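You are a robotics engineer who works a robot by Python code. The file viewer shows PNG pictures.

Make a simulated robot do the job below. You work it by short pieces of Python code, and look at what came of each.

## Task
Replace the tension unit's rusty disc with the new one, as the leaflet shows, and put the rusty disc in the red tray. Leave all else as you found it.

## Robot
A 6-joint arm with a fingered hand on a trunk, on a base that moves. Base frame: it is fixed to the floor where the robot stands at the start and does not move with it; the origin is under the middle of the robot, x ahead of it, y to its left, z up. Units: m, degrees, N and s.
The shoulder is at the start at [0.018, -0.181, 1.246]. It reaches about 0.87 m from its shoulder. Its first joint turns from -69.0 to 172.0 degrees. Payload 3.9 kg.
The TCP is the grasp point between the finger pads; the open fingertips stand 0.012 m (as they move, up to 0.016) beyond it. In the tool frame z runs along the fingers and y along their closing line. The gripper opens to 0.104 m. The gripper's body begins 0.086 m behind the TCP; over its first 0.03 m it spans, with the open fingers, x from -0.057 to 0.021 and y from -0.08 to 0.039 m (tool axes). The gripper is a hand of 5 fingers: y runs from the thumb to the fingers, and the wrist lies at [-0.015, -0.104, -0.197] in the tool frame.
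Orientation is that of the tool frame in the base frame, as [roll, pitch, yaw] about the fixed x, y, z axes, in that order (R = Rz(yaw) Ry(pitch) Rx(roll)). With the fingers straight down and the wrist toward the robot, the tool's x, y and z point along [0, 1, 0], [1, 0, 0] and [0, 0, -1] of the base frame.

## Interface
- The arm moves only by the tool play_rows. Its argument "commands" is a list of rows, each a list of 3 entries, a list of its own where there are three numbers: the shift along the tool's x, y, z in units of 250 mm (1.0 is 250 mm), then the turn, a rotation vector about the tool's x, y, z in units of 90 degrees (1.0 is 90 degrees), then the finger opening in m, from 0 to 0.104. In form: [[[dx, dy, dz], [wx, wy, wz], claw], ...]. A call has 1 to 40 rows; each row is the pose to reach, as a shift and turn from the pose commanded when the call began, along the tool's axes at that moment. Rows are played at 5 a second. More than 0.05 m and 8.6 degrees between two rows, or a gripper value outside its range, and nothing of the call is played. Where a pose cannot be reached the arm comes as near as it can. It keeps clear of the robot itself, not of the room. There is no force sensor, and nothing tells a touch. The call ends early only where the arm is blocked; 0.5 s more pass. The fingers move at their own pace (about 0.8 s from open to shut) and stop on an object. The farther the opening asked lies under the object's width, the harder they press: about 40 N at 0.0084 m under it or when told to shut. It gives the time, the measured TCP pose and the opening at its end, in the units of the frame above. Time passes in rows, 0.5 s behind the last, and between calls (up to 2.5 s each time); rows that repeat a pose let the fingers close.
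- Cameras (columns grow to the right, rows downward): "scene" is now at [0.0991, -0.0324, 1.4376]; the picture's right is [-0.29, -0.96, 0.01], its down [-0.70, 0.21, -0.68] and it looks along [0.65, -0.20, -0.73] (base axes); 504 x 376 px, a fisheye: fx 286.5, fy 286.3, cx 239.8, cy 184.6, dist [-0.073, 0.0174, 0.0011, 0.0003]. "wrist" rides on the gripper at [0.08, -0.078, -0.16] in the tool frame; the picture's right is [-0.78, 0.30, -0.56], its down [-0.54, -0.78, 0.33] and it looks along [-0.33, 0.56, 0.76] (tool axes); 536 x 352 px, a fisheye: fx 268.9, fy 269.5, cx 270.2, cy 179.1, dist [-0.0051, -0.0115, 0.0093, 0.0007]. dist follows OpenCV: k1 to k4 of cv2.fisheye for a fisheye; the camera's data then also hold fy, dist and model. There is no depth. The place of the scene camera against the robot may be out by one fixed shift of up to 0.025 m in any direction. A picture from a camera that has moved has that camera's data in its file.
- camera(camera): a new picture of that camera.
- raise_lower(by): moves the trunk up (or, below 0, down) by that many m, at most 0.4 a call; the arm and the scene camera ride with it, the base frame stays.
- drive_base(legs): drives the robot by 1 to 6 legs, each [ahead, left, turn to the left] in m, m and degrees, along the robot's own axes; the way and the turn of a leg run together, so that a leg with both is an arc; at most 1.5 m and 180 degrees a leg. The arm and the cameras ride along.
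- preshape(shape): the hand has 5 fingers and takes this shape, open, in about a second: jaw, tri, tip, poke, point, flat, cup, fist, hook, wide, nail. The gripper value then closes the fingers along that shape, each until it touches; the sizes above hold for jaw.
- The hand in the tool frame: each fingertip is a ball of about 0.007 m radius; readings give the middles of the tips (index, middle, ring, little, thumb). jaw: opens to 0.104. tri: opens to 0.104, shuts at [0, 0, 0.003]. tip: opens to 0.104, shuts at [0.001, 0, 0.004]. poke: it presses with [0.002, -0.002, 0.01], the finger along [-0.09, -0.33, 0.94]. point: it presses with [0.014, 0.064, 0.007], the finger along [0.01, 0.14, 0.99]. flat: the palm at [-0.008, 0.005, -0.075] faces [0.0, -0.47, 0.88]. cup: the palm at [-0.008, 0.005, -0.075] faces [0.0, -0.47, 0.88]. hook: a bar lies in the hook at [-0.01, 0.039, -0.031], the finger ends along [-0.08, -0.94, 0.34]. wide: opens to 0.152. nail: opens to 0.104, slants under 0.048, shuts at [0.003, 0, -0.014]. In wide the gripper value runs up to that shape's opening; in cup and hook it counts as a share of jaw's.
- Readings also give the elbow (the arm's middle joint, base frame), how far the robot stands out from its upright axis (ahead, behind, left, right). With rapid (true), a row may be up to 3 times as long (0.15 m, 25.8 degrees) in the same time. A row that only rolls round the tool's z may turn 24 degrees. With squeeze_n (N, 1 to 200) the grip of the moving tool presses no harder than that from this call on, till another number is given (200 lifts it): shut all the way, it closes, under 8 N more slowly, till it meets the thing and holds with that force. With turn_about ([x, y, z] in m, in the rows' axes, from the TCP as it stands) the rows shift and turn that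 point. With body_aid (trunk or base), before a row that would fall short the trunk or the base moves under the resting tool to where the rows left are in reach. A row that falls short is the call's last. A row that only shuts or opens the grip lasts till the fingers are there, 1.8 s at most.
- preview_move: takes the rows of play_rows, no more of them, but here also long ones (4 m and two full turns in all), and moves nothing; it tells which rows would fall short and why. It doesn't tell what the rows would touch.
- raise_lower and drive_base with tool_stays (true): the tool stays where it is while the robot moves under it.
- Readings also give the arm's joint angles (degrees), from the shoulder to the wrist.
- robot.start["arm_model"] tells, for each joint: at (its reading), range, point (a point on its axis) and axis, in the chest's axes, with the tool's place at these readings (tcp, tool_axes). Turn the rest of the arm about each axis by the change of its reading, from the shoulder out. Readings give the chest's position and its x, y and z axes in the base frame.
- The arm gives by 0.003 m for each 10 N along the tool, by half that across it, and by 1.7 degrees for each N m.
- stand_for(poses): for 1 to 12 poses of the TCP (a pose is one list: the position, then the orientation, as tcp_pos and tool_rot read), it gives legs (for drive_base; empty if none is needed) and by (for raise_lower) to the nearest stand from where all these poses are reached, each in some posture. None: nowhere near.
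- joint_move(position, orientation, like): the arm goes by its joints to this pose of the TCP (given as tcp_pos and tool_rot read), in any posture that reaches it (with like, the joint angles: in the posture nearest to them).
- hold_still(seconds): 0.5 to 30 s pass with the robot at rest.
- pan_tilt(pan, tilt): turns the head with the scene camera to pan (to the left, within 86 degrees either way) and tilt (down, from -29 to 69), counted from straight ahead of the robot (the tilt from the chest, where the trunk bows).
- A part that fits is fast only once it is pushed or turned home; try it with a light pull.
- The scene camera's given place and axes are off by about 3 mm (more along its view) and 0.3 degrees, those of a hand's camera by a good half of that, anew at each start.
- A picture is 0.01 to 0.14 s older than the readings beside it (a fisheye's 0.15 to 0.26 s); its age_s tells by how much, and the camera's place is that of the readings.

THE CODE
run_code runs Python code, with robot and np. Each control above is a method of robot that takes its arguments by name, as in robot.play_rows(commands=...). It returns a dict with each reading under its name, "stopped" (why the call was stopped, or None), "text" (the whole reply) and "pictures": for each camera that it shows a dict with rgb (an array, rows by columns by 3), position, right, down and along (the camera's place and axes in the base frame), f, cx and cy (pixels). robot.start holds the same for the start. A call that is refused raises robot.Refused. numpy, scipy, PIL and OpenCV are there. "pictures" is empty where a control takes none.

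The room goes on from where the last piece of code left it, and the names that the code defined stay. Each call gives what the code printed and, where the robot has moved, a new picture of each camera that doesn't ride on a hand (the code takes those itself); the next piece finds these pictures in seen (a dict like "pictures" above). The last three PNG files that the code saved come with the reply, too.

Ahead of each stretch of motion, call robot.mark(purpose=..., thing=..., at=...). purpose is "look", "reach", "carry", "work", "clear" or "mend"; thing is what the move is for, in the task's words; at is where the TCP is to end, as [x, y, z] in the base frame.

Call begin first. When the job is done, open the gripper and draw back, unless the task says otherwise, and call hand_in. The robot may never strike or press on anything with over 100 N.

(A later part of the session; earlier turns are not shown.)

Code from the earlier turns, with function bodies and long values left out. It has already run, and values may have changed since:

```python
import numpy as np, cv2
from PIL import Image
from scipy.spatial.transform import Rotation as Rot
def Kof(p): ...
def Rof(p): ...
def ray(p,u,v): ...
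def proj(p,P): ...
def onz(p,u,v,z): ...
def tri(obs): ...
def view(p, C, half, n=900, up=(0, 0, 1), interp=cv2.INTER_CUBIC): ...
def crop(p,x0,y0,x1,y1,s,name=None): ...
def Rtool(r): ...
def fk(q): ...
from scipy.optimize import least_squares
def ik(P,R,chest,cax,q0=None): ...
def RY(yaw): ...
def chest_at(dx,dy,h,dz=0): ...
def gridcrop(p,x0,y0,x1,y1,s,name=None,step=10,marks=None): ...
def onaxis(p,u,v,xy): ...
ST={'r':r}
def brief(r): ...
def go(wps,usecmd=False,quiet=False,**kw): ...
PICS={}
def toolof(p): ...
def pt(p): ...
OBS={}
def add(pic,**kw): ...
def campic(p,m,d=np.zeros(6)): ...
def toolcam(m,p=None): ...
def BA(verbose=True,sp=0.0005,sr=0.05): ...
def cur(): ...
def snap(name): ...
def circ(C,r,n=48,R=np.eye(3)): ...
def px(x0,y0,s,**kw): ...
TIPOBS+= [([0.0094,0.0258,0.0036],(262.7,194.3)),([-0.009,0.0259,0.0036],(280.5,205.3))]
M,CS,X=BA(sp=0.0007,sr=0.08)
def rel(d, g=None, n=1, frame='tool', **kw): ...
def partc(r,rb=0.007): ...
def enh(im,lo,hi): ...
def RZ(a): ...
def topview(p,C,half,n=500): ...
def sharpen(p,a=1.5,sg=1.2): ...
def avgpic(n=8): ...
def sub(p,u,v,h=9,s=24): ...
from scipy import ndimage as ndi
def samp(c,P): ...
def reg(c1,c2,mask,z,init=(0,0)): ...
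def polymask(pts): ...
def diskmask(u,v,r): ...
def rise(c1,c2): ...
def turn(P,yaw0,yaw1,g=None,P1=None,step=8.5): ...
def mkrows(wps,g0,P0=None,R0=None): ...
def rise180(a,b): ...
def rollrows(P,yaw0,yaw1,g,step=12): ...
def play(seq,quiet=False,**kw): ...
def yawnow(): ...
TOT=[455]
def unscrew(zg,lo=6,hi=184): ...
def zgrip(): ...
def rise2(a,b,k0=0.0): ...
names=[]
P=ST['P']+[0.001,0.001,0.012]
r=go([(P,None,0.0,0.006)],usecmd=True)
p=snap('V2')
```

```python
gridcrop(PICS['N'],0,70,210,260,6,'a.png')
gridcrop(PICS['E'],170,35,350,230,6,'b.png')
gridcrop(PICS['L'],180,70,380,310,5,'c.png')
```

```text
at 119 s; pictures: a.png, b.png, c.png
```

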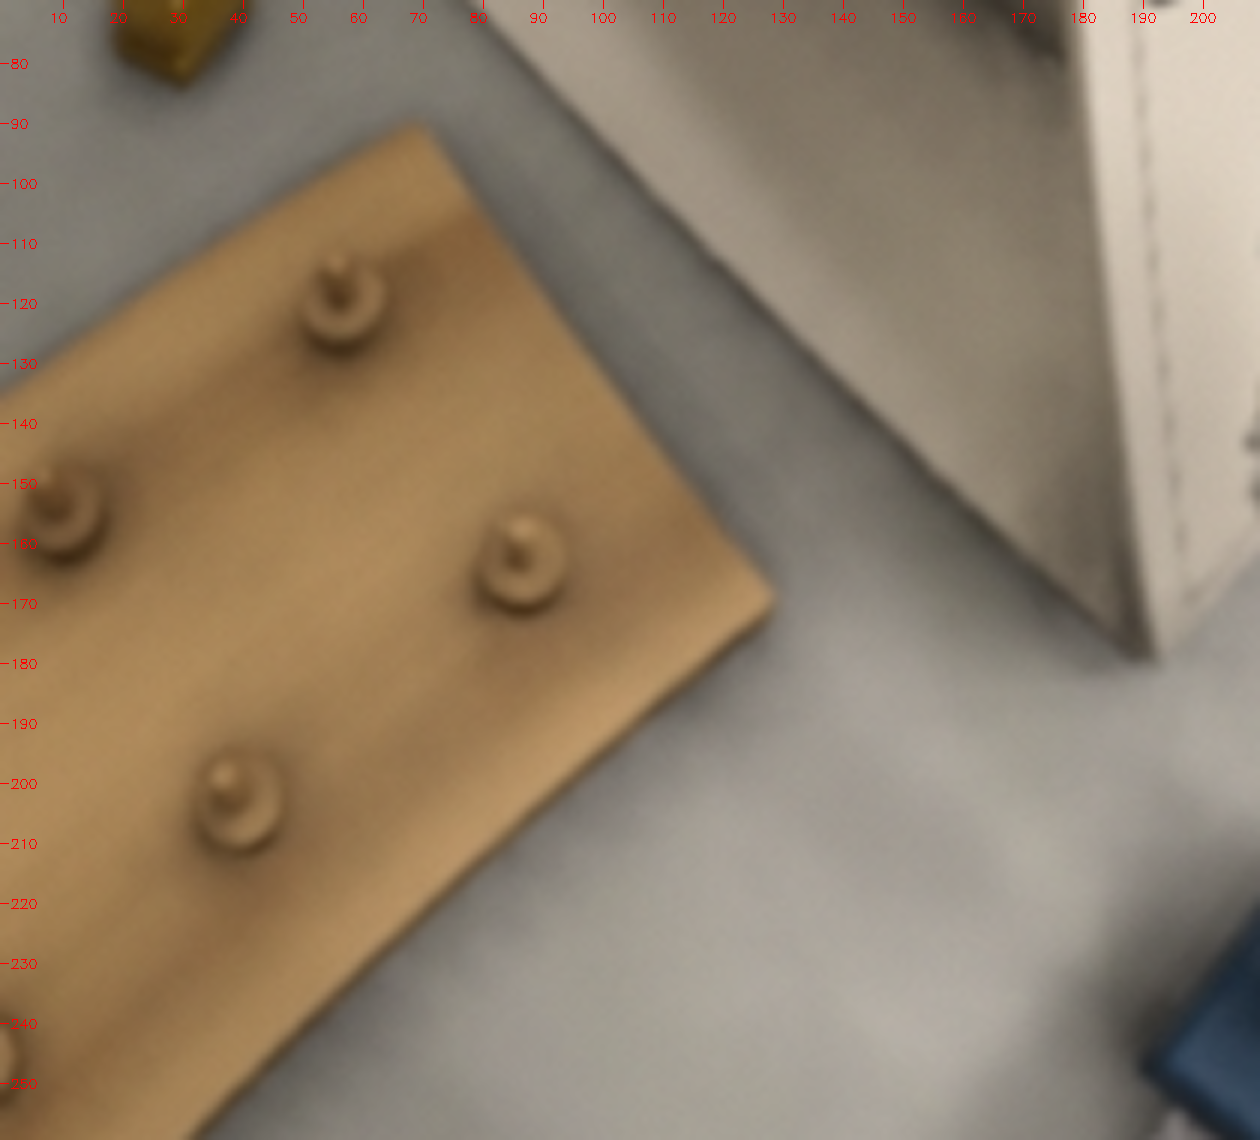

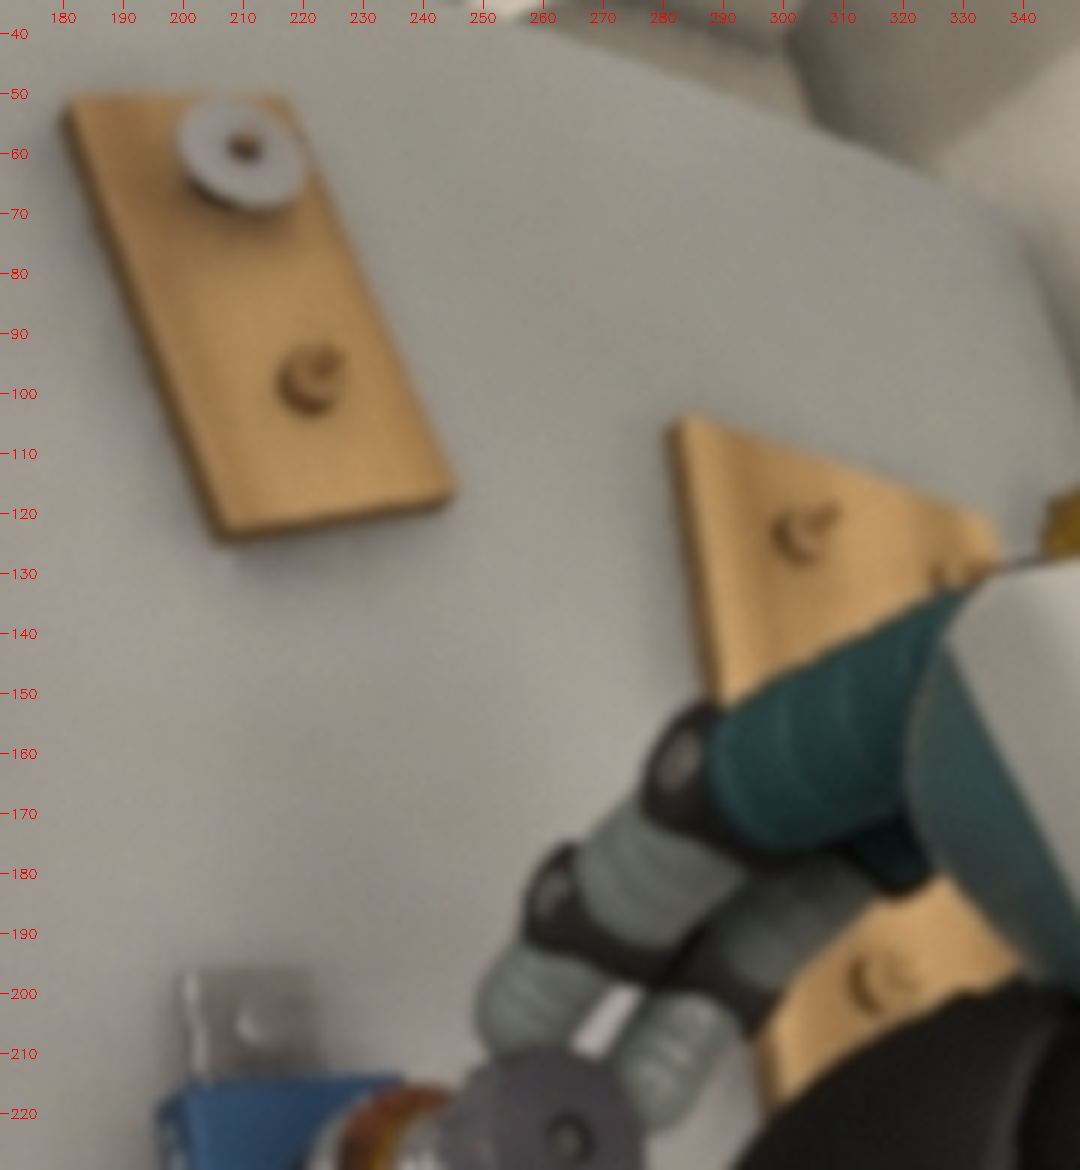

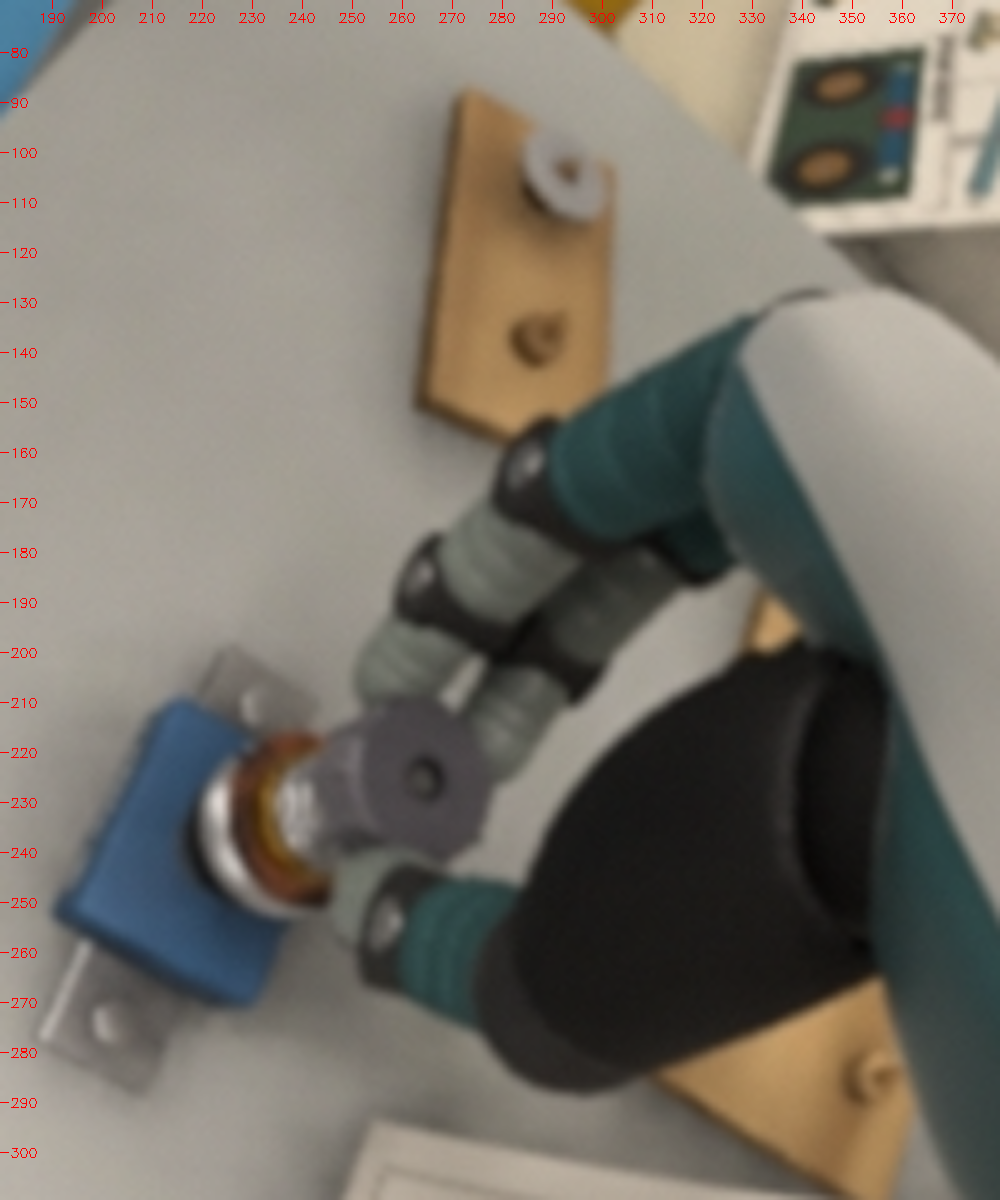

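```python
def rays(p,U,V):
    x=(U-p['cx'])/p['f'];y=(V-p['cy'])/p['fy'];td=np.hypot(x,y);k=p['dist'];t=td.copy()
    for _ in range(6): t=t-(t*(1+k[0]*t**2+k[1]*t**4+k[2]*t**6+k[3]*t**8)-td)/(1+3*k[0]*t**2+5*k[1]*t**4+7*k[2]*t**6+9*k[3]*t**8)
    sc=np.sin(t)/np.maximum(td,1e-9);return np.stack([sc*x,sc*y,np.cos(t)],-1)@Rof(p).T
def axisR(a):
    a=np.asarray(a,float);a=a/np.linalg.norm(a);v=np.cross([0,0,1.],a);sn=np.linalg.norm(v)
    if sn<1e-9: return np.eye(3) if a[2]>0 else np.diag([1.,-1,-1])
    return Rot.from_rotvec(v/sn*np.arctan2(sn,a[2])).as_matrix()
def cast(o,D,bodies):
    # bodies: (centre, axis, profile[(r,z) in m]); returns segment id and azimuth cos/sin
    N=len(D);best=np.full(N,np.inf);sid=np.full(N,-1);cs=np.zeros((N,2));k=0
    for C,ax,prof in bodies:
        R=axisR(ax);oo=(o-C)@R;d=D@R
        A0=d[:,0]**2+d[:,1]**2;B0=oo[0]*d[:,0]+oo[1]*d[:,1];C0=oo[0]**2+oo[1]**2
        for (r1,z1),(r2,z2) in zip(prof[:-1],prof[1:]):
            if abs(z2-z1)<1e-7:
                t=(z1-oo[2])/d[:,2];rr=A0*t*t+2*B0*t+C0;ts=[np.where((rr>=min(r1,r2)**2)&(rr<=max(r1,r2)**2),t,np.inf)]
            else:
                m=(r2-r1)/(z2-z1);e=r1+m*(oo[2]-z1);a=A0-(m*d[:,2])**2;b=B0-e*m*d[:,2];c=C0-e*e
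                q=b*b-a*c;ok=q>0;sq=np.sqrt(np.where(ok,q,0));ts=[]
                for sg in(-1,1):
                    t=(-b+sg*sq)/a;z=oo[2]+t*d[:,2];ts.append(np.where(ok&(z>=min(z1,z2))&(z<=max(z1,z2)),t,np.inf))
            for t in ts:
                h=(t<best)&(t>0);best[h]=t[h];sid[h]=k;xy=oo[:2]+t[h,None]*d[h,:2];cs[h]=xy/np.maximum(np.linalg.norm(xy,axis=1,keepdims=True),1e-9)
            k+=1
    return sid,cs,k
class Fit:
    def __init__(s,cam,uv,h,mask=None,ss=4,sig=1.05,bgdeg=2,harm=1,extra=None):
        s.cam=cam;s.x0=int(max(0,round(uv[0])-h));s.y0=int(max(0,round(uv[1])-h));s.x1=int(min(536,round(uv[0])+h+1));s.y1=int(min(352,round(uv[1])+h+1))
        s.w=s.x1-s.x0;s.h=s.y1-s.y0;s.ss=ss;s.sig=sig;s.harm=harm
        U,V=np.meshgrid(s.x0-.5+(np.arange(s.w*ss)+.5)/ss,s.y0-.5+(np.arange(s.h*ss)+.5)/ss)
        rg=np.random.RandomState(0);U=U+(rg.rand(*U.shape)-.5)/ss;V=V+(rg.rand(*U.shape)-.5)/ss
        s.D=rays(cam,U.ravel(),V.ravel());s.I=cam['rgb'][s.y0:s.y1,s.x0:s.x1].astype(float)
        a=(U.ravel()-uv[0])/h;b=(V.ravel()-uv[1])/h
        s.bg=[a**i*b**j for i in range(bgdeg+1) for j in range(bgdeg+1-i)]
        s.m=diskmask(uv[0],uv[1],h)[s.y0:s.y1,s.x0:s.x1]
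        if mask is not None: s.m=s.m&mask[s.y0:s.y1,s.x0:s.x1]
        s.extra=extra
    def res(s,bodies,show=False,ao=None):
        sid,cs,n=cast(s.cam['position'],s.D,bodies);bgm=sid<0
        L=[bgm*b for b in s.bg]
        if ao is not None:
            C,r0,ls=ao;t=(C[2]-s.cam['position'][2])/s.D[:,2];xy=s.cam['position'][:2]+t[:,None]*s.D[:,:2]-C[:2];rr=np.linalg.norm(xy,axis=1)
            e=np.exp(-np.maximum(rr-r0,0)/ls)*bgm;L+=[e,e*xy[:,0]/rr,e*xy[:,1]/rr]
        for k in range(n):
            mk=sid==k;L+=[mk*1.,mk*cs[:,0]*.5,mk*cs[:,1]*.5]
            if s.harm>1: L+=[mk*(cs[:,0]**2-cs[:,1]**2)*.3,mk*cs[:,0]*cs[:,1]*.6]
        B=np.stack(L,-1).astype(np.float32).reshape(s.h,s.ss,s.w,s.ss,-1).mean((1,3))
        B=ndi.gaussian_filter(B,(s.sig,s.sig,0),mode='nearest').astype(float)
        A=B[s.m];y=s.I[s.m];mu=y.mean(0);co=np.linalg.solve(A.T@A+0.02*np.eye(A.shape[1]),A.T@(y-mu))
        if show:
            im=np.hstack([s.I,B@co+mu,128+3*(s.I-B@co-mu)*s.m[...,None]]);return np.clip(im,0,255).astype(np.uint8)
        return (A@co+mu-y).ravel()
def lm(f,x0,h,it=12,prior=None):
    x=np.array(x0,float);h=np.broadcast_to(h,x.shape);lam=1e-3
    g=(lambda x:np.r_[f(x),prior(x)]) if prior else f
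    r0=g(x)
    for _ in range(it):
        J=np.stack([(g(x+h*e)-g(x-h*e))/(2*h@e) for e in np.eye(len(x))],1);H=J.T@J;ok=False
        for _ in range(5):
            dx=-np.linalg.solve(H+lam*np.diag(np.diag(H))+1e-9*np.eye(len(x)),J.T@r0);r1=g(x+dx)
            if r1@r1<r0@r0: x=x+dx;r0=r1;lam/=3;ok=True;break
            lam=lam*10+1e-2
        if not ok or np.all(np.abs(dx)<h*0.08): break
    return x,round(float(np.sqrt(np.mean(r0**2))),2)
def big(ims,name,s=8):
    w=max(i.shape[1] for i in ims);im=np.vstack([np.pad(i,((0,1),(0,w-i.shape[1]),(0,0))) for i in ims])
    Image.fromarray(cv2.resize(im,None,fx=s,fy=s,interpolation=cv2.INTER_CUBIC)).save(name)
add('N',**px(0,70,6,bBR=(420,117),bFR=(781,595),leaf=(1160,660),pFR=(343,300),pNR=(522,565),pNM=(240,806),pFM=(62,515)))
add('E',**px(170,35,6,sFL=(66,96),sBL=(288,94),sBR=(458,487),sFR=(222,532),bFL=(680,413),nd=(241,155),pNL=(803,532),pNR=(886,980),pS=(314,378)))
add('E',knob=(264.3,224.4),ls=(212,205.3),rs=(222.8,276.2))
add('L',**px(180,70,5,sFL=(463,86),sBL=(615,168),sFR=(428,402),nd=(563,177),pS=(541,338),pNR=(872,1077),bFR=(652,1074),rs=(110,1023)))
add('A',**px(50,50,6,pS=(456,438),pNL=(961,217),pNM=(1106,408),pNR=(1264,599),pFL=(1117,151),pFM=(1253,319),pFR=(1397,498)))
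add('B',**px(40,20,5.5,pS=(499,459),pNL=(990,274),pNM=(1133,453),pNR=(1281,643),pFL=(1137,219),pFM=(1269,381),pFR=(1402,552)))
add('W2',**px(115,40,7,pS=(503,366),pNL=(909,177),pNM=(1066,345),pNR=(1221,522),pFL=(1033,116),pFM=(1178,270),pFR=(1320,432)))
add('N',ls=(197.6,271.0))
M,CS,X=BA(sp=0.0007,sr=0.08)
```

```text
mount mm [ 0.5  -1.97  1.1 ] deg [-0.34 -0.17 -0.03] sd [0.73 0.8  0.99] cost 290.1
  A [-1.  -1.8  0. ] [-0.07  0.    0.02]
  B [-1.3 -0.2  0.9] [-0.01  0.03  0.02]
  E [ 0.3 -0.4 -0.3] [-0.01 -0.04 -0.04]
  L [ 1.2  3.3 -1.3] [ 0.07  0.05 -0.04]
  N [0.6 0.5 0.7] [ 0.01 -0.    0.04]
  W0 [-0.3 -0.4  0.3] [ 0.   -0.09 -0.07]
  W1 [-0.6 -0.5  1.6] [ 0.05 -0.13 -0.05]
  W2 [ 0.3  0.2 -0.7] [0.01 0.01 0.03]
ls [ 0.5853 -0.1376  0.8549] [0.6 0.5 1.1] maxres 1.0
rs [ 0.5801 -0.2085  0.8581] [0.8 0.6 1.4] maxres 0.9
bl [ 0.6034 -0.1507  0.8676] [0.9 0.5 1.4] maxres 0.5
fbr [ 0.5639 -0.1954  0.8526] [0.7 0.6 1.3] maxres 0.8
fbl [ 0.5652 -0.1503  0.853 ] [0.7 0.5 1.3] maxres 0.3
knob [ 0.5836 -0.1736  0.9384] [0.7 0.5 1.1] maxres 0.5
bBR [ 0.8005 -0.1799  0.8612] [1.9 0.9 1.8] maxres 0.4
leaf [ 0.6413 -0.2059  0.8569] [0.8 0.7 1.2] maxres 0.6
sBL [0.6143 0.0715 0.8637] [1.2 1.6 1.8] maxres 0.6
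sFL [0.5615 0.0583 0.8616] [1.  1.4 1.7] maxres 0.7
sBR [ 0.6406 -0.0328  0.8645] [1.4 1.1 2.1] maxres 0.6
sFR [ 0.5898 -0.045   0.8584] [0.8 0.9 1.5] maxres 0.5
bBL [ 0.8139 -0.0128  0.8665] [5.6 1.9 4.2] maxres 0.3
bFL [7.096e-01 4.000e-04 8.626e-01] [2.1 1.4 2.3] maxres 0.7
nd [0.5955 0.039  0.8732] [1.  1.3 1.6] maxres 0.5
bFR [ 0.693  -0.1669  0.8679] [1.8 1.9 2. ] maxres 4.2
pFR [ 0.7762 -0.1468  0.8684] [1.8 0.8 1.8] maxres 0.6
pNR [ 0.7235 -0.1406  0.8668] [1.2 0.7 1.4] maxres 22.9
pNM [ 0.7286 -0.0862  0.867 ] [1.3 0.8 1.7] maxres 0.4
pFM [ 0.7803 -0.0922  0.8699] [1.9 0.9 2. ] maxres 0.4
pNL [ 0.734  -0.0319  0.868 ] [2.2 1.2 2.1] maxres 0.3
pS [ 0.6084 -0.0126  0.8674] [1.  1.  1.6] maxres 0.5
pFL [ 0.7847 -0.0384  0.871 ] [4.8 1.5 3.8] maxres 0.3
[array([-0.4, -0.2]), array([0.1, 0.9]), array([-0.5, -1.8]), array([-0. , -0.8])]
at 119 s; pictures: none, as the robot has not moved
```

```python
OBS['pFR']['L']=OBS['pNR'].pop('L');OBS['bFR'].pop('L')
M,CS,X=BA(sp=0.0007,sr=0.08)
def pegprof(rc,hc,rp,hp):
    return [(rc*1e-3,-hc*1e-3),(rc*1e-3,0),(rp*1e-3,0),(rp*1e-3,(hp-rp*0.7)*1e-3),(rp*0.4e-3,hp*1e-3),(0,hp*1e-3)]
sets=[('N','pNR'),('N','pNM'),('N','pFR'),('B','pS'),('E','pS'),('B','pNM'),('B','pNR'),('E','pNL')]
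fits=[(Fit(CS[a],OBS[b][a],13 if a=='N' else 11),X[b]) for a,b in sets]
def pegres(F,C,g,show=False): return F.res([(C,(0,0,1),pegprof(*g))],show,ao=(C-[0,0,g[1]*1e-3],g[0]*1e-3,0.004))
g=np.array([6.,5,2.2,8]);offs=np.zeros((len(fits),2))
for it in range(3):
    for i,(F,C) in enumerate(fits): offs[i],e=lm(lambda d:pegres(F,C+np.r_[d,0]*1e-3,g),offs[i],0.15,4)
    g,e=lm(lambda g:np.concatenate([pegres(F,C+np.r_[offs[i],0]*1e-3,g) for i,(F,C) in enumerate(fits)]),g,0.15,4);print(g.round(2),e)
print(offs.round(1))
big([pegres(F,C+np.r_[offs[i],0]*1e-3,g,True) for i,(F,C) in enumerate(fits)],'a.png',6)
```

```text
mount mm [ 0.54 -0.83  0.89] deg [ 0.01 -0.26 -0.08] sd [0.71 0.71 0.92] cost 55.4
  A [-0.6 -1.4 -0.5] [-0.05  0.03 -0.01]
  B [-1.1  0.1  0.3] [0.   0.05 0.  ]
  E [ 0.3 -0.4 -0.6] [ 0.01 -0.01 -0.04]
  L [1.1 1.  0.7] [ 0.02 -0.04 -0.01]
  N [ 0.1  0.3 -0.1] [0.   0.01 0.06]
  W0 [-0.4 -0.6  0.9] [ 0.02 -0.14 -0.05]
  W1 [-0.5 -0.6  2.5] [ 0.06 -0.16 -0.03]
  W2 [ 0.3  0.6 -0.5] [0.02 0.01 0.03]
ls [ 0.5849 -0.1377  0.8543] [0.5 0.5 1.1] maxres 0.6
rs [ 0.5816 -0.2094  0.8552] [0.6 0.5 1.2] maxres 0.4
bl [ 0.6038 -0.1508  0.8661] [0.8 0.5 1.3] maxres 0.6
fbr [ 0.5642 -0.1957  0.8513] [0.7 0.5 1.3] maxres 0.8
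fbl [ 0.5654 -0.1504  0.8516] [0.7 0.5 1.3] maxres 0.3
knob [ 0.5843 -0.1736  0.9373] [0.7 0.4 1. ] maxres 0.4
bBR [ 0.7998 -0.1798  0.8595] [1.8 0.9 1.6] maxres 0.4
leaf [ 0.6407 -0.2058  0.8561] [0.7 0.6 1.2] maxres 0.5
sBL [0.615  0.0725 0.8609] [1.2 1.6 1.7] maxres 0.2
sFL [0.5619 0.0592 0.859 ] [0.9 1.4 1.6] maxres 0.5
sBR [ 0.6412 -0.0325  0.8623] [1.4 1.1 2.1] maxres 0.6
sFR [ 0.5907 -0.0446  0.8557] [0.8 0.8 1.4] maxres 0.7
bBL [ 0.8149 -0.0124  0.8633] [5.6 1.9 4.1] maxres 0.3
bFL [7.103e-01 8.000e-04 8.601e-01] [2.1 1.4 2.2] maxres 0.7
nd [0.5961 0.0397 0.8708] [1.  1.3 1.5] maxres 0.3
pFR [ 0.7757 -0.1467  0.8666] [1.5 0.8 1.4] maxres 0.4
pNR [ 0.7223 -0.1403  0.8662] [1.1 0.6 1.3] maxres 0.4
pNM [ 0.7279 -0.0861  0.866 ] [1.2 0.8 1.5] maxres 0.3
pFM [ 0.7798 -0.0921  0.8682] [1.8 0.8 1.8] maxres 0.3
pNL [ 0.7346 -0.0316  0.8656] [2.2 1.2 2.1] maxres 0.2
pS [ 0.6092 -0.012   0.8649] [0.9 1.  1.4] maxres 0.4
pFL [ 0.7856 -0.038   0.8682] [4.8 1.4 3.7] maxres 0.3
[array([-0.4, -0.2]), array([0.1, 0.9]), array([-0.5, -1.8]), array([-0. , -0.8])]
[ 6.25  4.77  2.69 10.  ] 2.61
[ 6.29  5.03  2.71 10.04] 2.54
[ 6.31  5.21  2.69 10.06] 2.52
[[ 0.2 -0.5]
 [ 0.7 -0.2]
 [-0.2 -0. ]
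 [ 1.   0.3]
 [ 0.8  0.7]
 [ 1.8  0.1]
 [ 0.6 -0.4]
 [ 1.5  0.6]]
at 119 s; pictures: a.png
```

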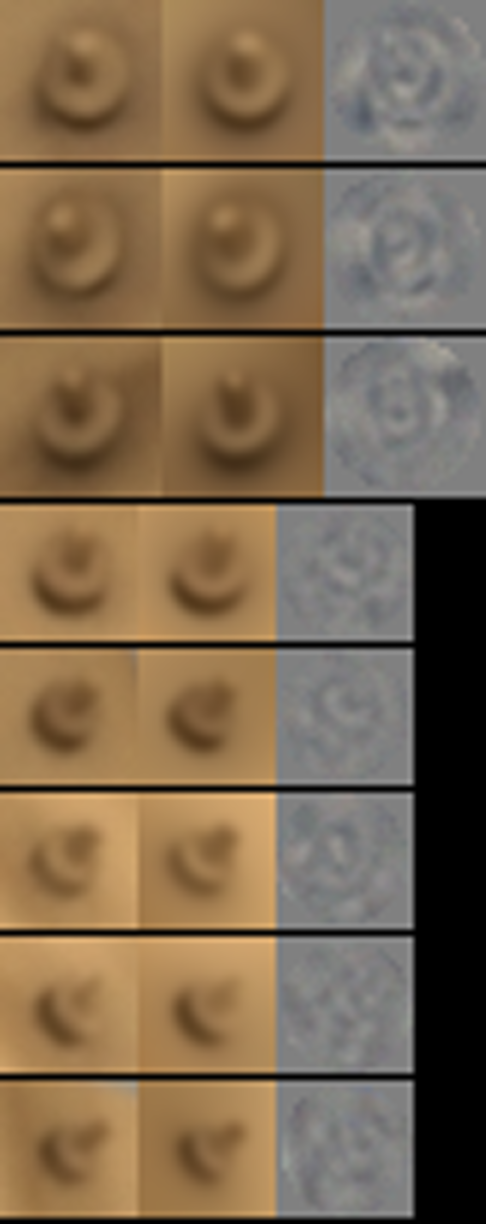

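```python
PG=np.array([6.25,5.0,2.6,10.0])
def fitpeg(c,C,mask=None,show=None):
    uv=proj(c,C);dist=np.linalg.norm(C-c['position']);F=Fit(c,uv,int(max(11,0.0135*269/dist)),mask)
    d,e=lm(lambda d:pegres(F,C+np.r_[d,0]*1e-3,PG),[0,0],0.2,8);C2=C+np.r_[d,0]*1e-3
    if show is not None: show.append(pegres(F,C2,PG,True))
    return C2,e
for k in OBS:
    if k[0]=='p':
        for q in OBS[k]:
            if q=='L' and k=='pFR' or q=='N' and k=='pFM': continue
            C,e=fitpeg(CS[q],onz(CS[q],*OBS[k][q],X[k][2]));OBS[k][q]=tuple(proj(CS[q],C))
GROUPS=[['pFR','pNR','pNM','pFM','pNL','pFL','pS'],['bBR','sBL','sFL','sBR','bBL','bFL'],['ls','rs'],['fbr','fbl']]
def BA(verbose=True,sp=0.0007,sr=0.08):
    names=[k for k in OBS if len(OBS[k])>1];pics=sorted({q for k in names for q in OBS[k]})
    X0=[tri([(PICS[q],*uv) for q,uv in OBS[k].items()])[0] for k in names]
    n=len(pics);ix={k:i for i,k in enumerate(names)}
    per={q:([ix[k] for k in names if q in OBS[k]],np.array([OBS[k][q] for k in names if q in OBS[k]]),np.array([0.3 if k[0]=='p' else 0.5 for k in names if q in OBS[k]])) for q in pics}
    def f(x,det=False):
        m=x[:6];D=x[6:6+6*n].reshape(n,6);XX=x[6+6*n:].reshape(-1,3)
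        cs={q:campic(PICS[q],m,D[i]) for i,q in enumerate(pics)}
        res=[m[:3]/0.002,m[3:]/np.radians(.2)];out={}
        for i,q in enumerate(pics):
            k=2 if q in('W0','W1') else 1
            res+= [D[i,:3]/(sp*k),D[i,3:]/np.radians(sr*k)]
            j,uv,w=per[q];e=proj(cs[q],XX[j])-uv;res.append((e/w[:,None]).ravel());out[q]=np.abs(e).max()
        for gp in GROUPS:
            z=XX[[ix[k] for k in gp if k in ix],2];res.append((z-z.mean())/0.0003)
        tc=toolcam(m)
        for t,uv in TIPOBS: res.append((proj(tc,t)-uv)/0.8)
        return (out,cs,XX) if det else np.concatenate(res)
    o=least_squares(f,np.r_[np.zeros(6+6*n),np.ravel(X0)],x_scale=1e-3,loss='soft_l1',f_scale=2)
    out,cs,XX=f(o.x,True);m=o.x[:6]
    sd=np.sqrt(np.diag(np.linalg.inv(o.jac.T@o.jac)))
    print('mount mm',(m[:3]*1e3).round(2),'deg',np.degrees(m[3:]).round(2),'sd',(sd[:3]*1e3).round(2),'cost',round(o.cost,1))
    if verbose:
        for i,q in enumerate(pics): print(' ',q,(o.x[6+6*i:9+6*i]*1e3).round(1),np.degrees(o.x[9+6*i:12+6*i]).round(2),'maxres',out[q].round(1))
        for j,k in enumerate(names): print(k,XX[j].round(4),(sd[6+6*n+3*j:][:3]*1e3).round(1))
    return m,cs,dict(zip(names,XX))
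M,CS,X=BA()
```

```text
mount mm [ 0.39 -0.34  0.36] deg [ 0.21 -0.2  -0.07] sd [0.7  0.7  0.92] cost 51.2
  A [-0.4 -1.4 -0.7] [-0.05  0.03 -0.03] maxres 0.7
  B [-1.   0.2 -0.1] [-0.    0.05  0.02] maxres 0.7
  E [ 0.2 -0.5 -0.3] [ 0.01 -0.01 -0.06] maxres 1.0
  L [0.9 0.8 1.1] [ 0.02 -0.04 -0.01] maxres 0.7
  N [ 0.1  0.3 -0. ] [0.01 0.   0.03] maxres 0.4
  W0 [-0.4 -0.8  0.9] [ 0.01 -0.13 -0.06] maxres 0.5
  W1 [-0.3 -0.7  2.3] [ 0.04 -0.17 -0.04] maxres 0.5
  W2 [ 0.3  0.7 -0.5] [0.03 0.04 0.07] maxres 1.0
ls [ 0.5847 -0.1377  0.8539] [0.5 0.5 1.1]
rs [ 0.5819 -0.2096  0.8539] [0.6 0.5 1.1]
bl [ 0.604  -0.1508  0.8652] [0.9 0.5 1.5]
fbr [ 0.564  -0.1957  0.8507] [0.7 0.6 1.3]
fbl [ 0.5654 -0.1504  0.8508] [0.7 0.5 1.3]
knob [ 0.5847 -0.1737  0.9366] [0.7 0.5 1.1]
bBR [ 0.8004 -0.1799  0.8583] [1.6 0.9 1.4]
leaf [ 0.6407 -0.2059  0.8552] [0.7 0.6 1.2]
sBL [0.616  0.0743 0.8584] [1.1 1.5 1.4]
sFL [0.5618 0.0597 0.8583] [0.9 1.4 1.4]
sBR [ 0.6433 -0.0312  0.8584] [1.  0.9 1.4]
sFR [ 0.5908 -0.0443  0.8547] [0.8 0.9 1.6]
bBL [ 0.8199 -0.0108  0.8583] [2.  1.3 1.4]
bFL [0.711  0.0014 0.8583] [1.4 1.1 1.4]
nd [0.5963 0.0404 0.8696] [1.  1.4 1.7]
pFR [ 0.7763 -0.1469  0.8661] [1.3 0.7 1.2]
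pNR [ 0.7226 -0.1406  0.8659] [1.  0.6 1.2]
pNM [ 0.7288 -0.0861  0.8659] [1.1 0.7 1.2]
pFM [ 0.7817 -0.0922  0.8659] [1.4 0.8 1.2]
pNL [ 0.7346 -0.032   0.8659] [1.2 0.9 1.2]
pS [ 0.6092 -0.0122  0.8658] [0.7 0.9 1.2]
pFL [ 0.7872 -0.0377  0.8659] [1.5 1.  1.2]
at 119 s; pictures: none, as the robot has not moved
```

```python
RT=RY(105)
off=RT@np.array([0.0045,-0.002,0]);H=np.r_[X['pFM'][:2]-off[:2],0.910]
robot.mark(purpose='carry',thing='knob of the tension unit',at=[float(H[0]),float(H[1]),0.876])
wps=[([0.595,-0.150,0.962],RY(150),0.0,0.02),([0.66,-0.11,0.955],RY(118),None,0.025),(H+[-0.03,-0.002,0.012],RY(107),None,0.03),(H+[-0.006,0,0.003],RT,None,0.02),(H,RT,None,0.02)]
rows,_,_,_=mkrows(wps,0.0);print(robot.preview_move(commands=rows)['text'][:300])
r=go(wps);partc(r)
p=snap('K1');crop(p,0,0,536,352,2.5,'a.png');c=campic(p,M)
gridcrop(p,200,180,300,275,11,'b.png',marks=proj(c,np.r_[circ(X['pFM'],0.00625,24),circ(X['pFM']+[0,0,0.01],0.001,6)]))
```

```text
every row is in reach
fingertips at the last pose, as now bent (base frame): [[0.798, -0.084, 0.906], [0.797, -0.103, 0.906], [0.789, -0.122, 0.976], [0.791, -0.134, 0.981], [0.767, -0.101, 0.908]]
t 122.5 tcp [0.7861, -0.0974, 0.9112] rot [-179.7, -0.1, 105.0] w 0.014 stopped None 
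 tips [[0.0095, 0.0149, 0.0039], [-0.008, 0.0085, 0.0031], [-0.0257, -0.0035, -0.0668], [-0.0375, -0.005, -0.0711], [-0.0001, -0.0188, 0.0029]] 
 q [52.1, 6.2, 0.0, 46.6, 10.2, -61.8, -10.5] chest [0.0335, 0.0529, 1.2861]
 err mm [ 1.3 -1.4  1.2] rows 15
 circle through tips: centre [ 5.9 -2.3] part dia 21.1 z [3.9 3.1 2.9]
tool from pic [ 0.7851 -0.0967  0.9095] [-1.7974e+02 -9.0000e-02  1.0491e+02] age 0.185
at 123 s; pictures: scene, a.png, b.png
```

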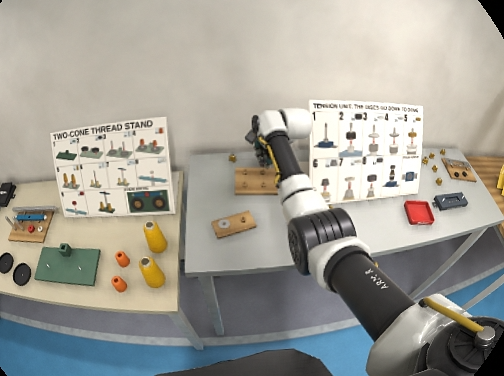

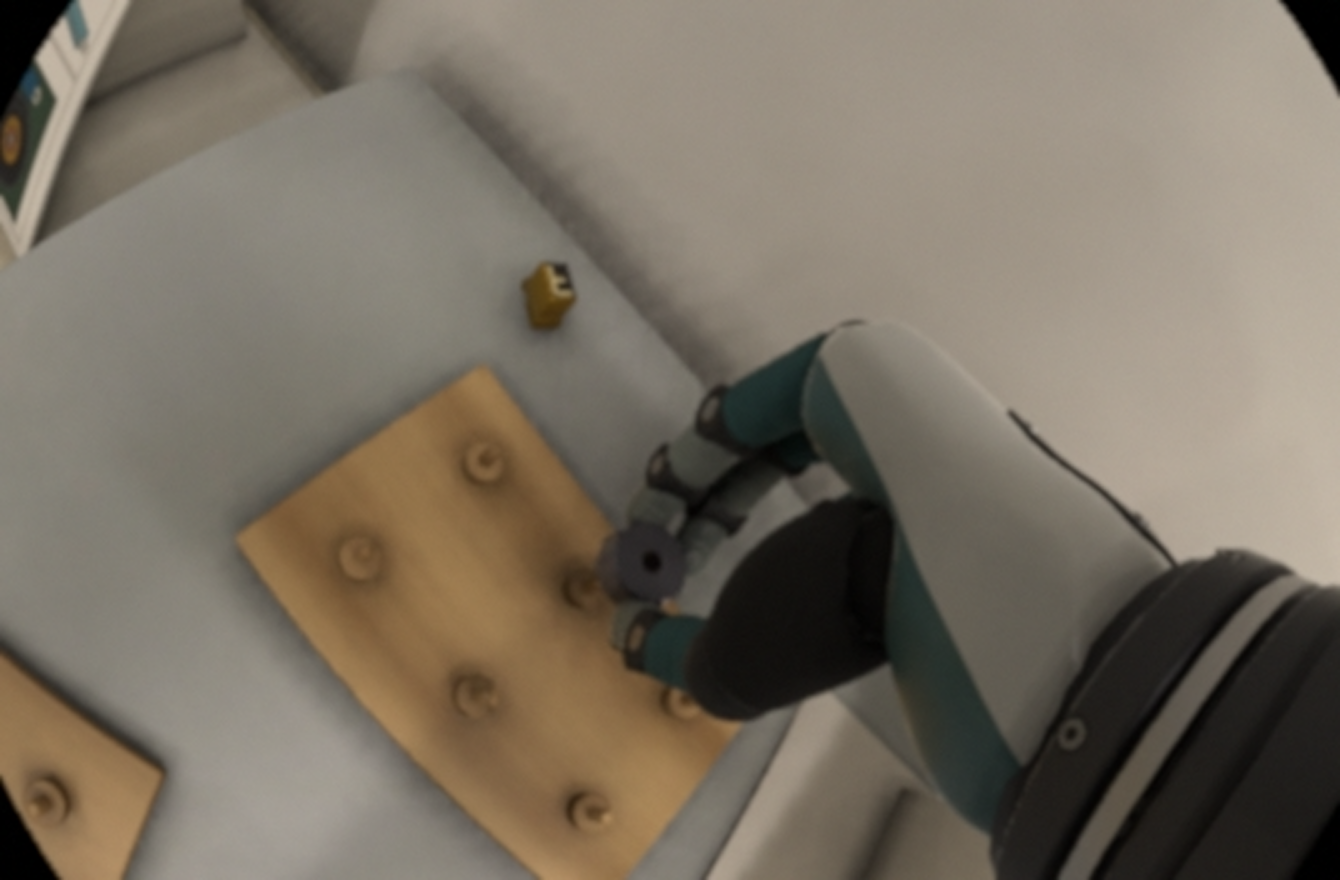

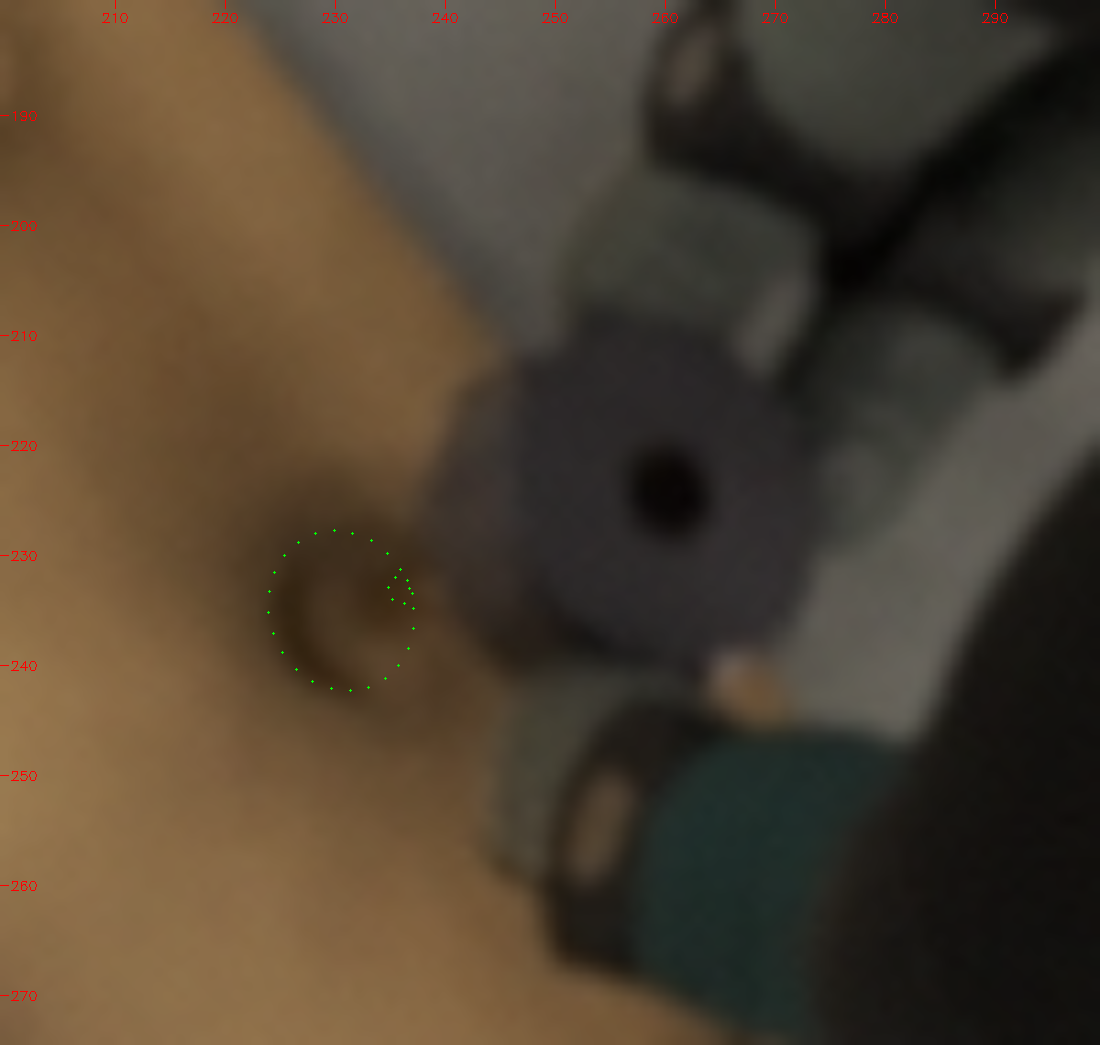

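```python
def addpegs(nm,pegs,shift=(0,0,0),mask=None):
    c=campic(PICS[nm],M);sh=[]
    for k in pegs:
        C,e=fitpeg(c,X[k]+shift,mask,sh);OBS[k][nm]=tuple(proj(c,C));print(k,((C-X[k])*1e3).round(1),e)
    return sh
sh=addpegs('K1',['pNL','pNM','pNR','pFL','pS'],shift=(0.0015,-0.0015,0))
add('K1',**{k:(u/2.5-.5,v/2.5-.5) for k,(u,v) in dict(bFL=(235,540),bBL=(484,363),sBR=(166,771)).items()})
M,CS,X=BA();big(sh,'a.png',6)
# knob shape from the open-finger pictures
def knobprof(R,Hh,rh,ch=0.6): return [(rh*1e-3,-Hh*1e-3),(rh*1e-3,0),((R-ch)*1e-3,0),(R*1e-3,-ch*1e-3),(R*1e-3,-Hh*1e-3),(rh*1e-3,-Hh*1e-3)]
mk=diskmask(266,224,19.5)&~diskmask(279,205,10)&~diskmask(262,194,10)|polymask([(244,213),(260,204),(262,215),(247,219)])|polymask([(256,236),(266,236),(266,246),(256,246)])
mk&=~polymask([(230,217),(250,217),(253,232),(256,240),(256,250),(230,250)])
cN=CS['N'];F=Fit(cN,(262,225),24,mk,bgdeg=1)
def f(x,show=False): return F.res([(np.r_[x[:2]*1e-3,0.9373],(0,0,1),knobprof(x[2],10.5,x[3]))],show)
x,e=lm(f,[584.5,-173.6,11.4,2.9],0.15);print(x,e);big([f(x,True)],'b.png',8)
```

```text
pNL [ 1.9 -1.8  0. ] 1.76
pNM [ 1.8 -1.5  0. ] 2.85
pNR [ 1.7 -1.8  0. ] 2.32
pFL [ 3.1 -2.4  0. ] 1.91
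pS [ 0.8 -0.2  0. ] 12.57
mount mm [ 1.06 -0.46 -0.04] deg [ 0.18 -0.21  0.14] sd [0.58 0.58 0.76] cost 73.9
  A [-0.2 -1.8 -0.6] [-0.06  0.03 -0.07] maxres 0.7
  B [-0.8 -0.1 -0. ] [-0.01  0.06 -0.01] maxres 1.0
  E [ 0.4 -0.7 -0.2] [-0.   -0.01 -0.08] maxres 1.2
  K1 [-0.6  0.9 -0.4] [-0.   -0.01  0.14] maxres 1.5
  L [1.1 0.7 1.2] [ 0.02 -0.04 -0.02] maxres 0.7
  N [0.1 0.1 0.1] [ 0.01 -0.    0.01] maxres 0.4
  W0 [-0.8 -0.6  0.7] [ 0.01 -0.12 -0.05] maxres 0.6
  W1 [-0.6 -0.6  2.1] [ 0.04 -0.16 -0.03] maxres 0.5
  W2 [ 0.4  0.9 -0.4] [0.03 0.04 0.05] maxres 1.1
ls [ 0.585  -0.1378  0.8538] [0.5 0.5 1. ]
rs [ 0.5818 -0.2099  0.8539] [0.6 0.5 1. ]
bl [ 0.6042 -0.151   0.8651] [0.9 0.5 1.4]
fbr [ 0.5639 -0.1959  0.8507] [0.7 0.6 1.2]
fbl [ 0.5655 -0.1505  0.8507] [0.7 0.5 1.2]
knob [ 0.5848 -0.1739  0.9367] [0.7 0.5 1.1]
bBR [ 0.801  -0.181   0.8583] [1.1 0.8 1.1]
leaf [ 0.6408 -0.2064  0.8552] [0.7 0.6 1.1]
sBL [0.6172 0.0746 0.8584] [0.9 1.  1.1]
sFL [0.5629 0.0601 0.8583] [0.8 0.9 1.1]
sBR [ 0.6446 -0.0315  0.8582] [0.7 0.6 1.1]
sFR [ 0.5914 -0.0442  0.8547] [0.8 0.8 1.5]
bBL [ 0.821  -0.0121  0.8584] [1.2 0.9 1.1]
bFL [7.117e-01 1.000e-04 8.585e-01] [0.9 0.8 1.1]
nd [0.5973 0.0406 0.8698] [0.9 1.2 1.5]
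pFR [ 0.7771 -0.1478  0.866 ] [0.8 0.6 1. ]
pNR [ 0.7232 -0.1413  0.8658] [0.6 0.5 1. ]
pNM [ 0.7298 -0.0865  0.8658] [0.7 0.6 1. ]
pFM [ 0.7827 -0.093   0.8659] [0.9 0.7 1. ]
pNL [ 0.7357 -0.0325  0.8659] [0.8 0.7 1. ]
pS [ 0.61   -0.0118  0.8658] [0.6 0.6 1. ]
pFL [ 0.7892 -0.0386  0.8657] [0.9 0.7 1. ]
[ 583.35215951 -174.42052846   12.67452375    3.12363154] 7.31
at 123 s; pictures: a.png, b.png
```

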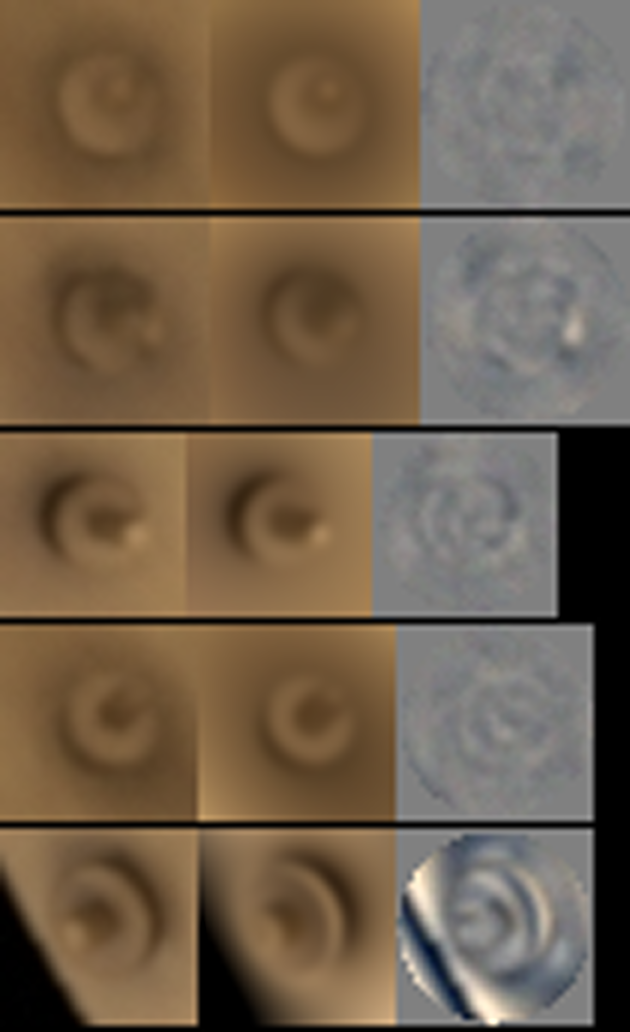

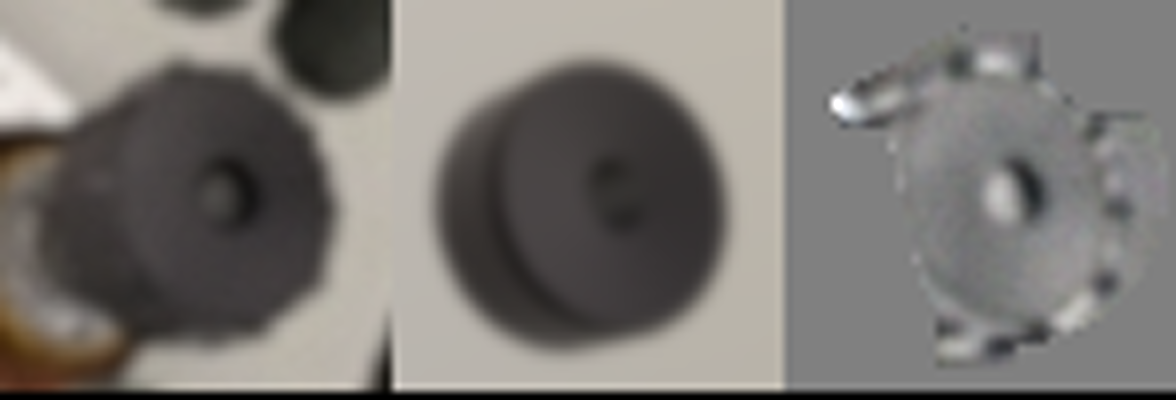

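```python
OBS['pS'].pop('K1');OBS['pNM'].pop('K1');M,CS,X=BA(False)
def tcam(nm): return toolcam(M,PICS[nm])
def intool(nm,u,v,z): return onz(tcam(nm),u,v,z)
for z in(-0.003,-0.001,0.001): print(z,(intool('K1',260.4,224.2,z)*1e3).round(1),(intool('V2',260,223,z)*1e3).round(1))
print('ref N',(intool('N',265.7,225.0,0.9345-0.9373)*1e3).round(1))
tc=tcam('K1')
mk=polymask([(236,213),(246,206),(250,208),(250,212),(268,212),(270,220),(272,230),(279,232),(276,240),(268,238),(246,238),(243,240),(238,236),(237,228),(233,224)])
F=Fit(tc,(256,225),25,mk,bgdeg=2,harm=1)
def f(x,show=False):
    ax=np.array([np.tan(np.radians(x[3])),np.tan(np.radians(x[4])),-1]);return F.res([(x[:3]*1e-3,ax,knobprof(11.9,10.5,3.0,0.3))],show)
c0=intool('K1',260.4,224.2,-0.001)*1e3
x,e=lm(f,np.r_[c0,0,0],np.array([.15,.15,.3,1,1]),prior=lambda x:[(x[2]+1)*20]);print(x.round(1),e);big([f(x,True)],'b.png',8)
c=CS['K1'];P,R=c['tool'];print('peg in tool',(R.T@(X['pFM']+[0,0,0.01]-P)*1e3).round(1))
Cf,e=fitpeg(c,X['pFM'],~polymask([(238,215),(260,215),(260,260),(243,260),(242,238),(237,230)]));print((Cf-X['pFM'])*1e3,e)
```

```text
mount mm [ 1.05 -0.29 -0.18] deg [ 0.22 -0.18  0.19] sd [0.6  0.59 0.77] cost 61.0
-0.003 [ 4.8 -1.4 -3. ] [ 5.4 -0.7 -3. ]
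-0.001 [ 3.8 -0.4 -1. ] [ 4.5  0.3 -1. ]
0.001 [2.9 0.6 1. ] [3.5 1.3 1. ]
ref N [ 0.5  0.4 -2.8]
[ 4.2 -0.6 -1.6  0.   3.4] 3.62
peg in tool [ 2.7 -0.5 34.3]
[ 0.2201514  -0.00173972  0.        ] 1.52
at 123 s; pictures: b.png
```

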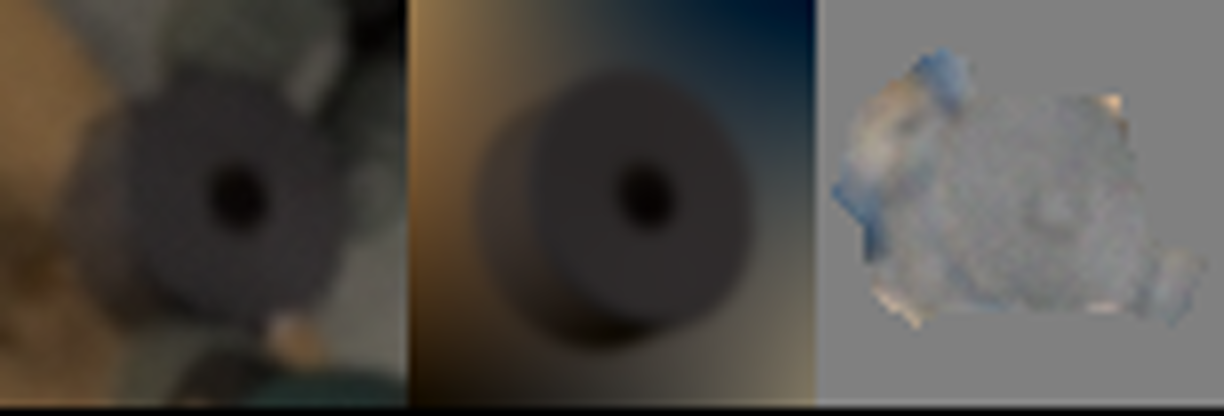

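```python
def locate(nm,pegs,extra={},mask=None,verbose=True):
    p=PICS[nm];d=np.zeros(6);Pm=(np.array(p['r']['tcp_pos'])-toolof(p)[0])/2
    d[:3]=Pm
    for it in range(2):
        c=campic(p,M,d);obs=[]
        for k in pegs:
            C,e=fitpeg(c,X[k],mask);obs.append((X[k],proj(c,C),0.3))
        obs+=[(X[k],np.array(uv),0.5) for k,uv in extra.items()]
        f=lambda d:np.concatenate([(proj(campic(p,M,d),P)-uv)/w for P,uv,w in obs]+[(d[:3]-Pm)/np.array([.001,.001,.0007]),d[3:]/np.radians(.08)])
        o=least_squares(f,d,x_scale=1e-3,loss='soft_l1');d=o.x
    c=campic(p,M,d)
    if verbose: print('locate',nm,(d[:3]*1e3).round(1),np.degrees(d[3:]).round(2),'res',(o.fun[:2*len(obs)]*.3).round(1),'tool',c['tool'][0].round(4))
    CS[nm]=c;return c
def ptool(c,P): Pt,R=c['tool'];return R.T@(np.asarray(P)-Pt)
r=rel([-0.00185,0.0012,0.021],n=2)
p=snap('K2');c=locate('K2',['pNL','pNR','pFL']);print('peg tip in tool',(ptool(c,X['pFM']+[0,0,.01])*1e3).round(1));partc(r)
gridcrop(p,200,180,300,275,11,'b.png',marks=proj(c,np.r_[circ(X['pFM'],0.00625,24),circ(X['pFM']+[0,0,0.01],0.001,6)]))
```

```text
t 123.5 tcp [0.7881, -0.0981, 0.8897] rot [179.8, 0.1, 105.1] w 0.0142 stopped None 
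 tips [[0.0095, 0.0149, 0.0039], [-0.008, 0.0085, 0.0031], [-0.0257, -0.0035, -0.0668], [-0.0375, -0.005, -0.0711], [-0.0001, -0.0188, 0.0029]] 
 q [52.5, 6.2, 0.0, 42.0, 10.6, -57.2, -11.6] chest [0.0331, 0.0528, 1.2861]
 err mm [ 1.7 -0.6  0.7] rows 2
tool from pic [ 0.7884 -0.0979  0.889 ] [1.7980e+02 1.4000e-01 1.0506e+02] age 0.17
locate K2 [-0.5  0.9 -0.4] [-0.01  0.    0.02] res [ 0.1  0.   0.  -0.1 -0.3  0. ] tool [ 0.7879 -0.097   0.8885]
peg tip in tool [ 5.1 -3.7 13.1]
 circle through tips: centre [ 5.9 -2.3] part dia 21.1 z [3.9 3.1 2.9]
at 123 s; pictures: scene, b.png
```

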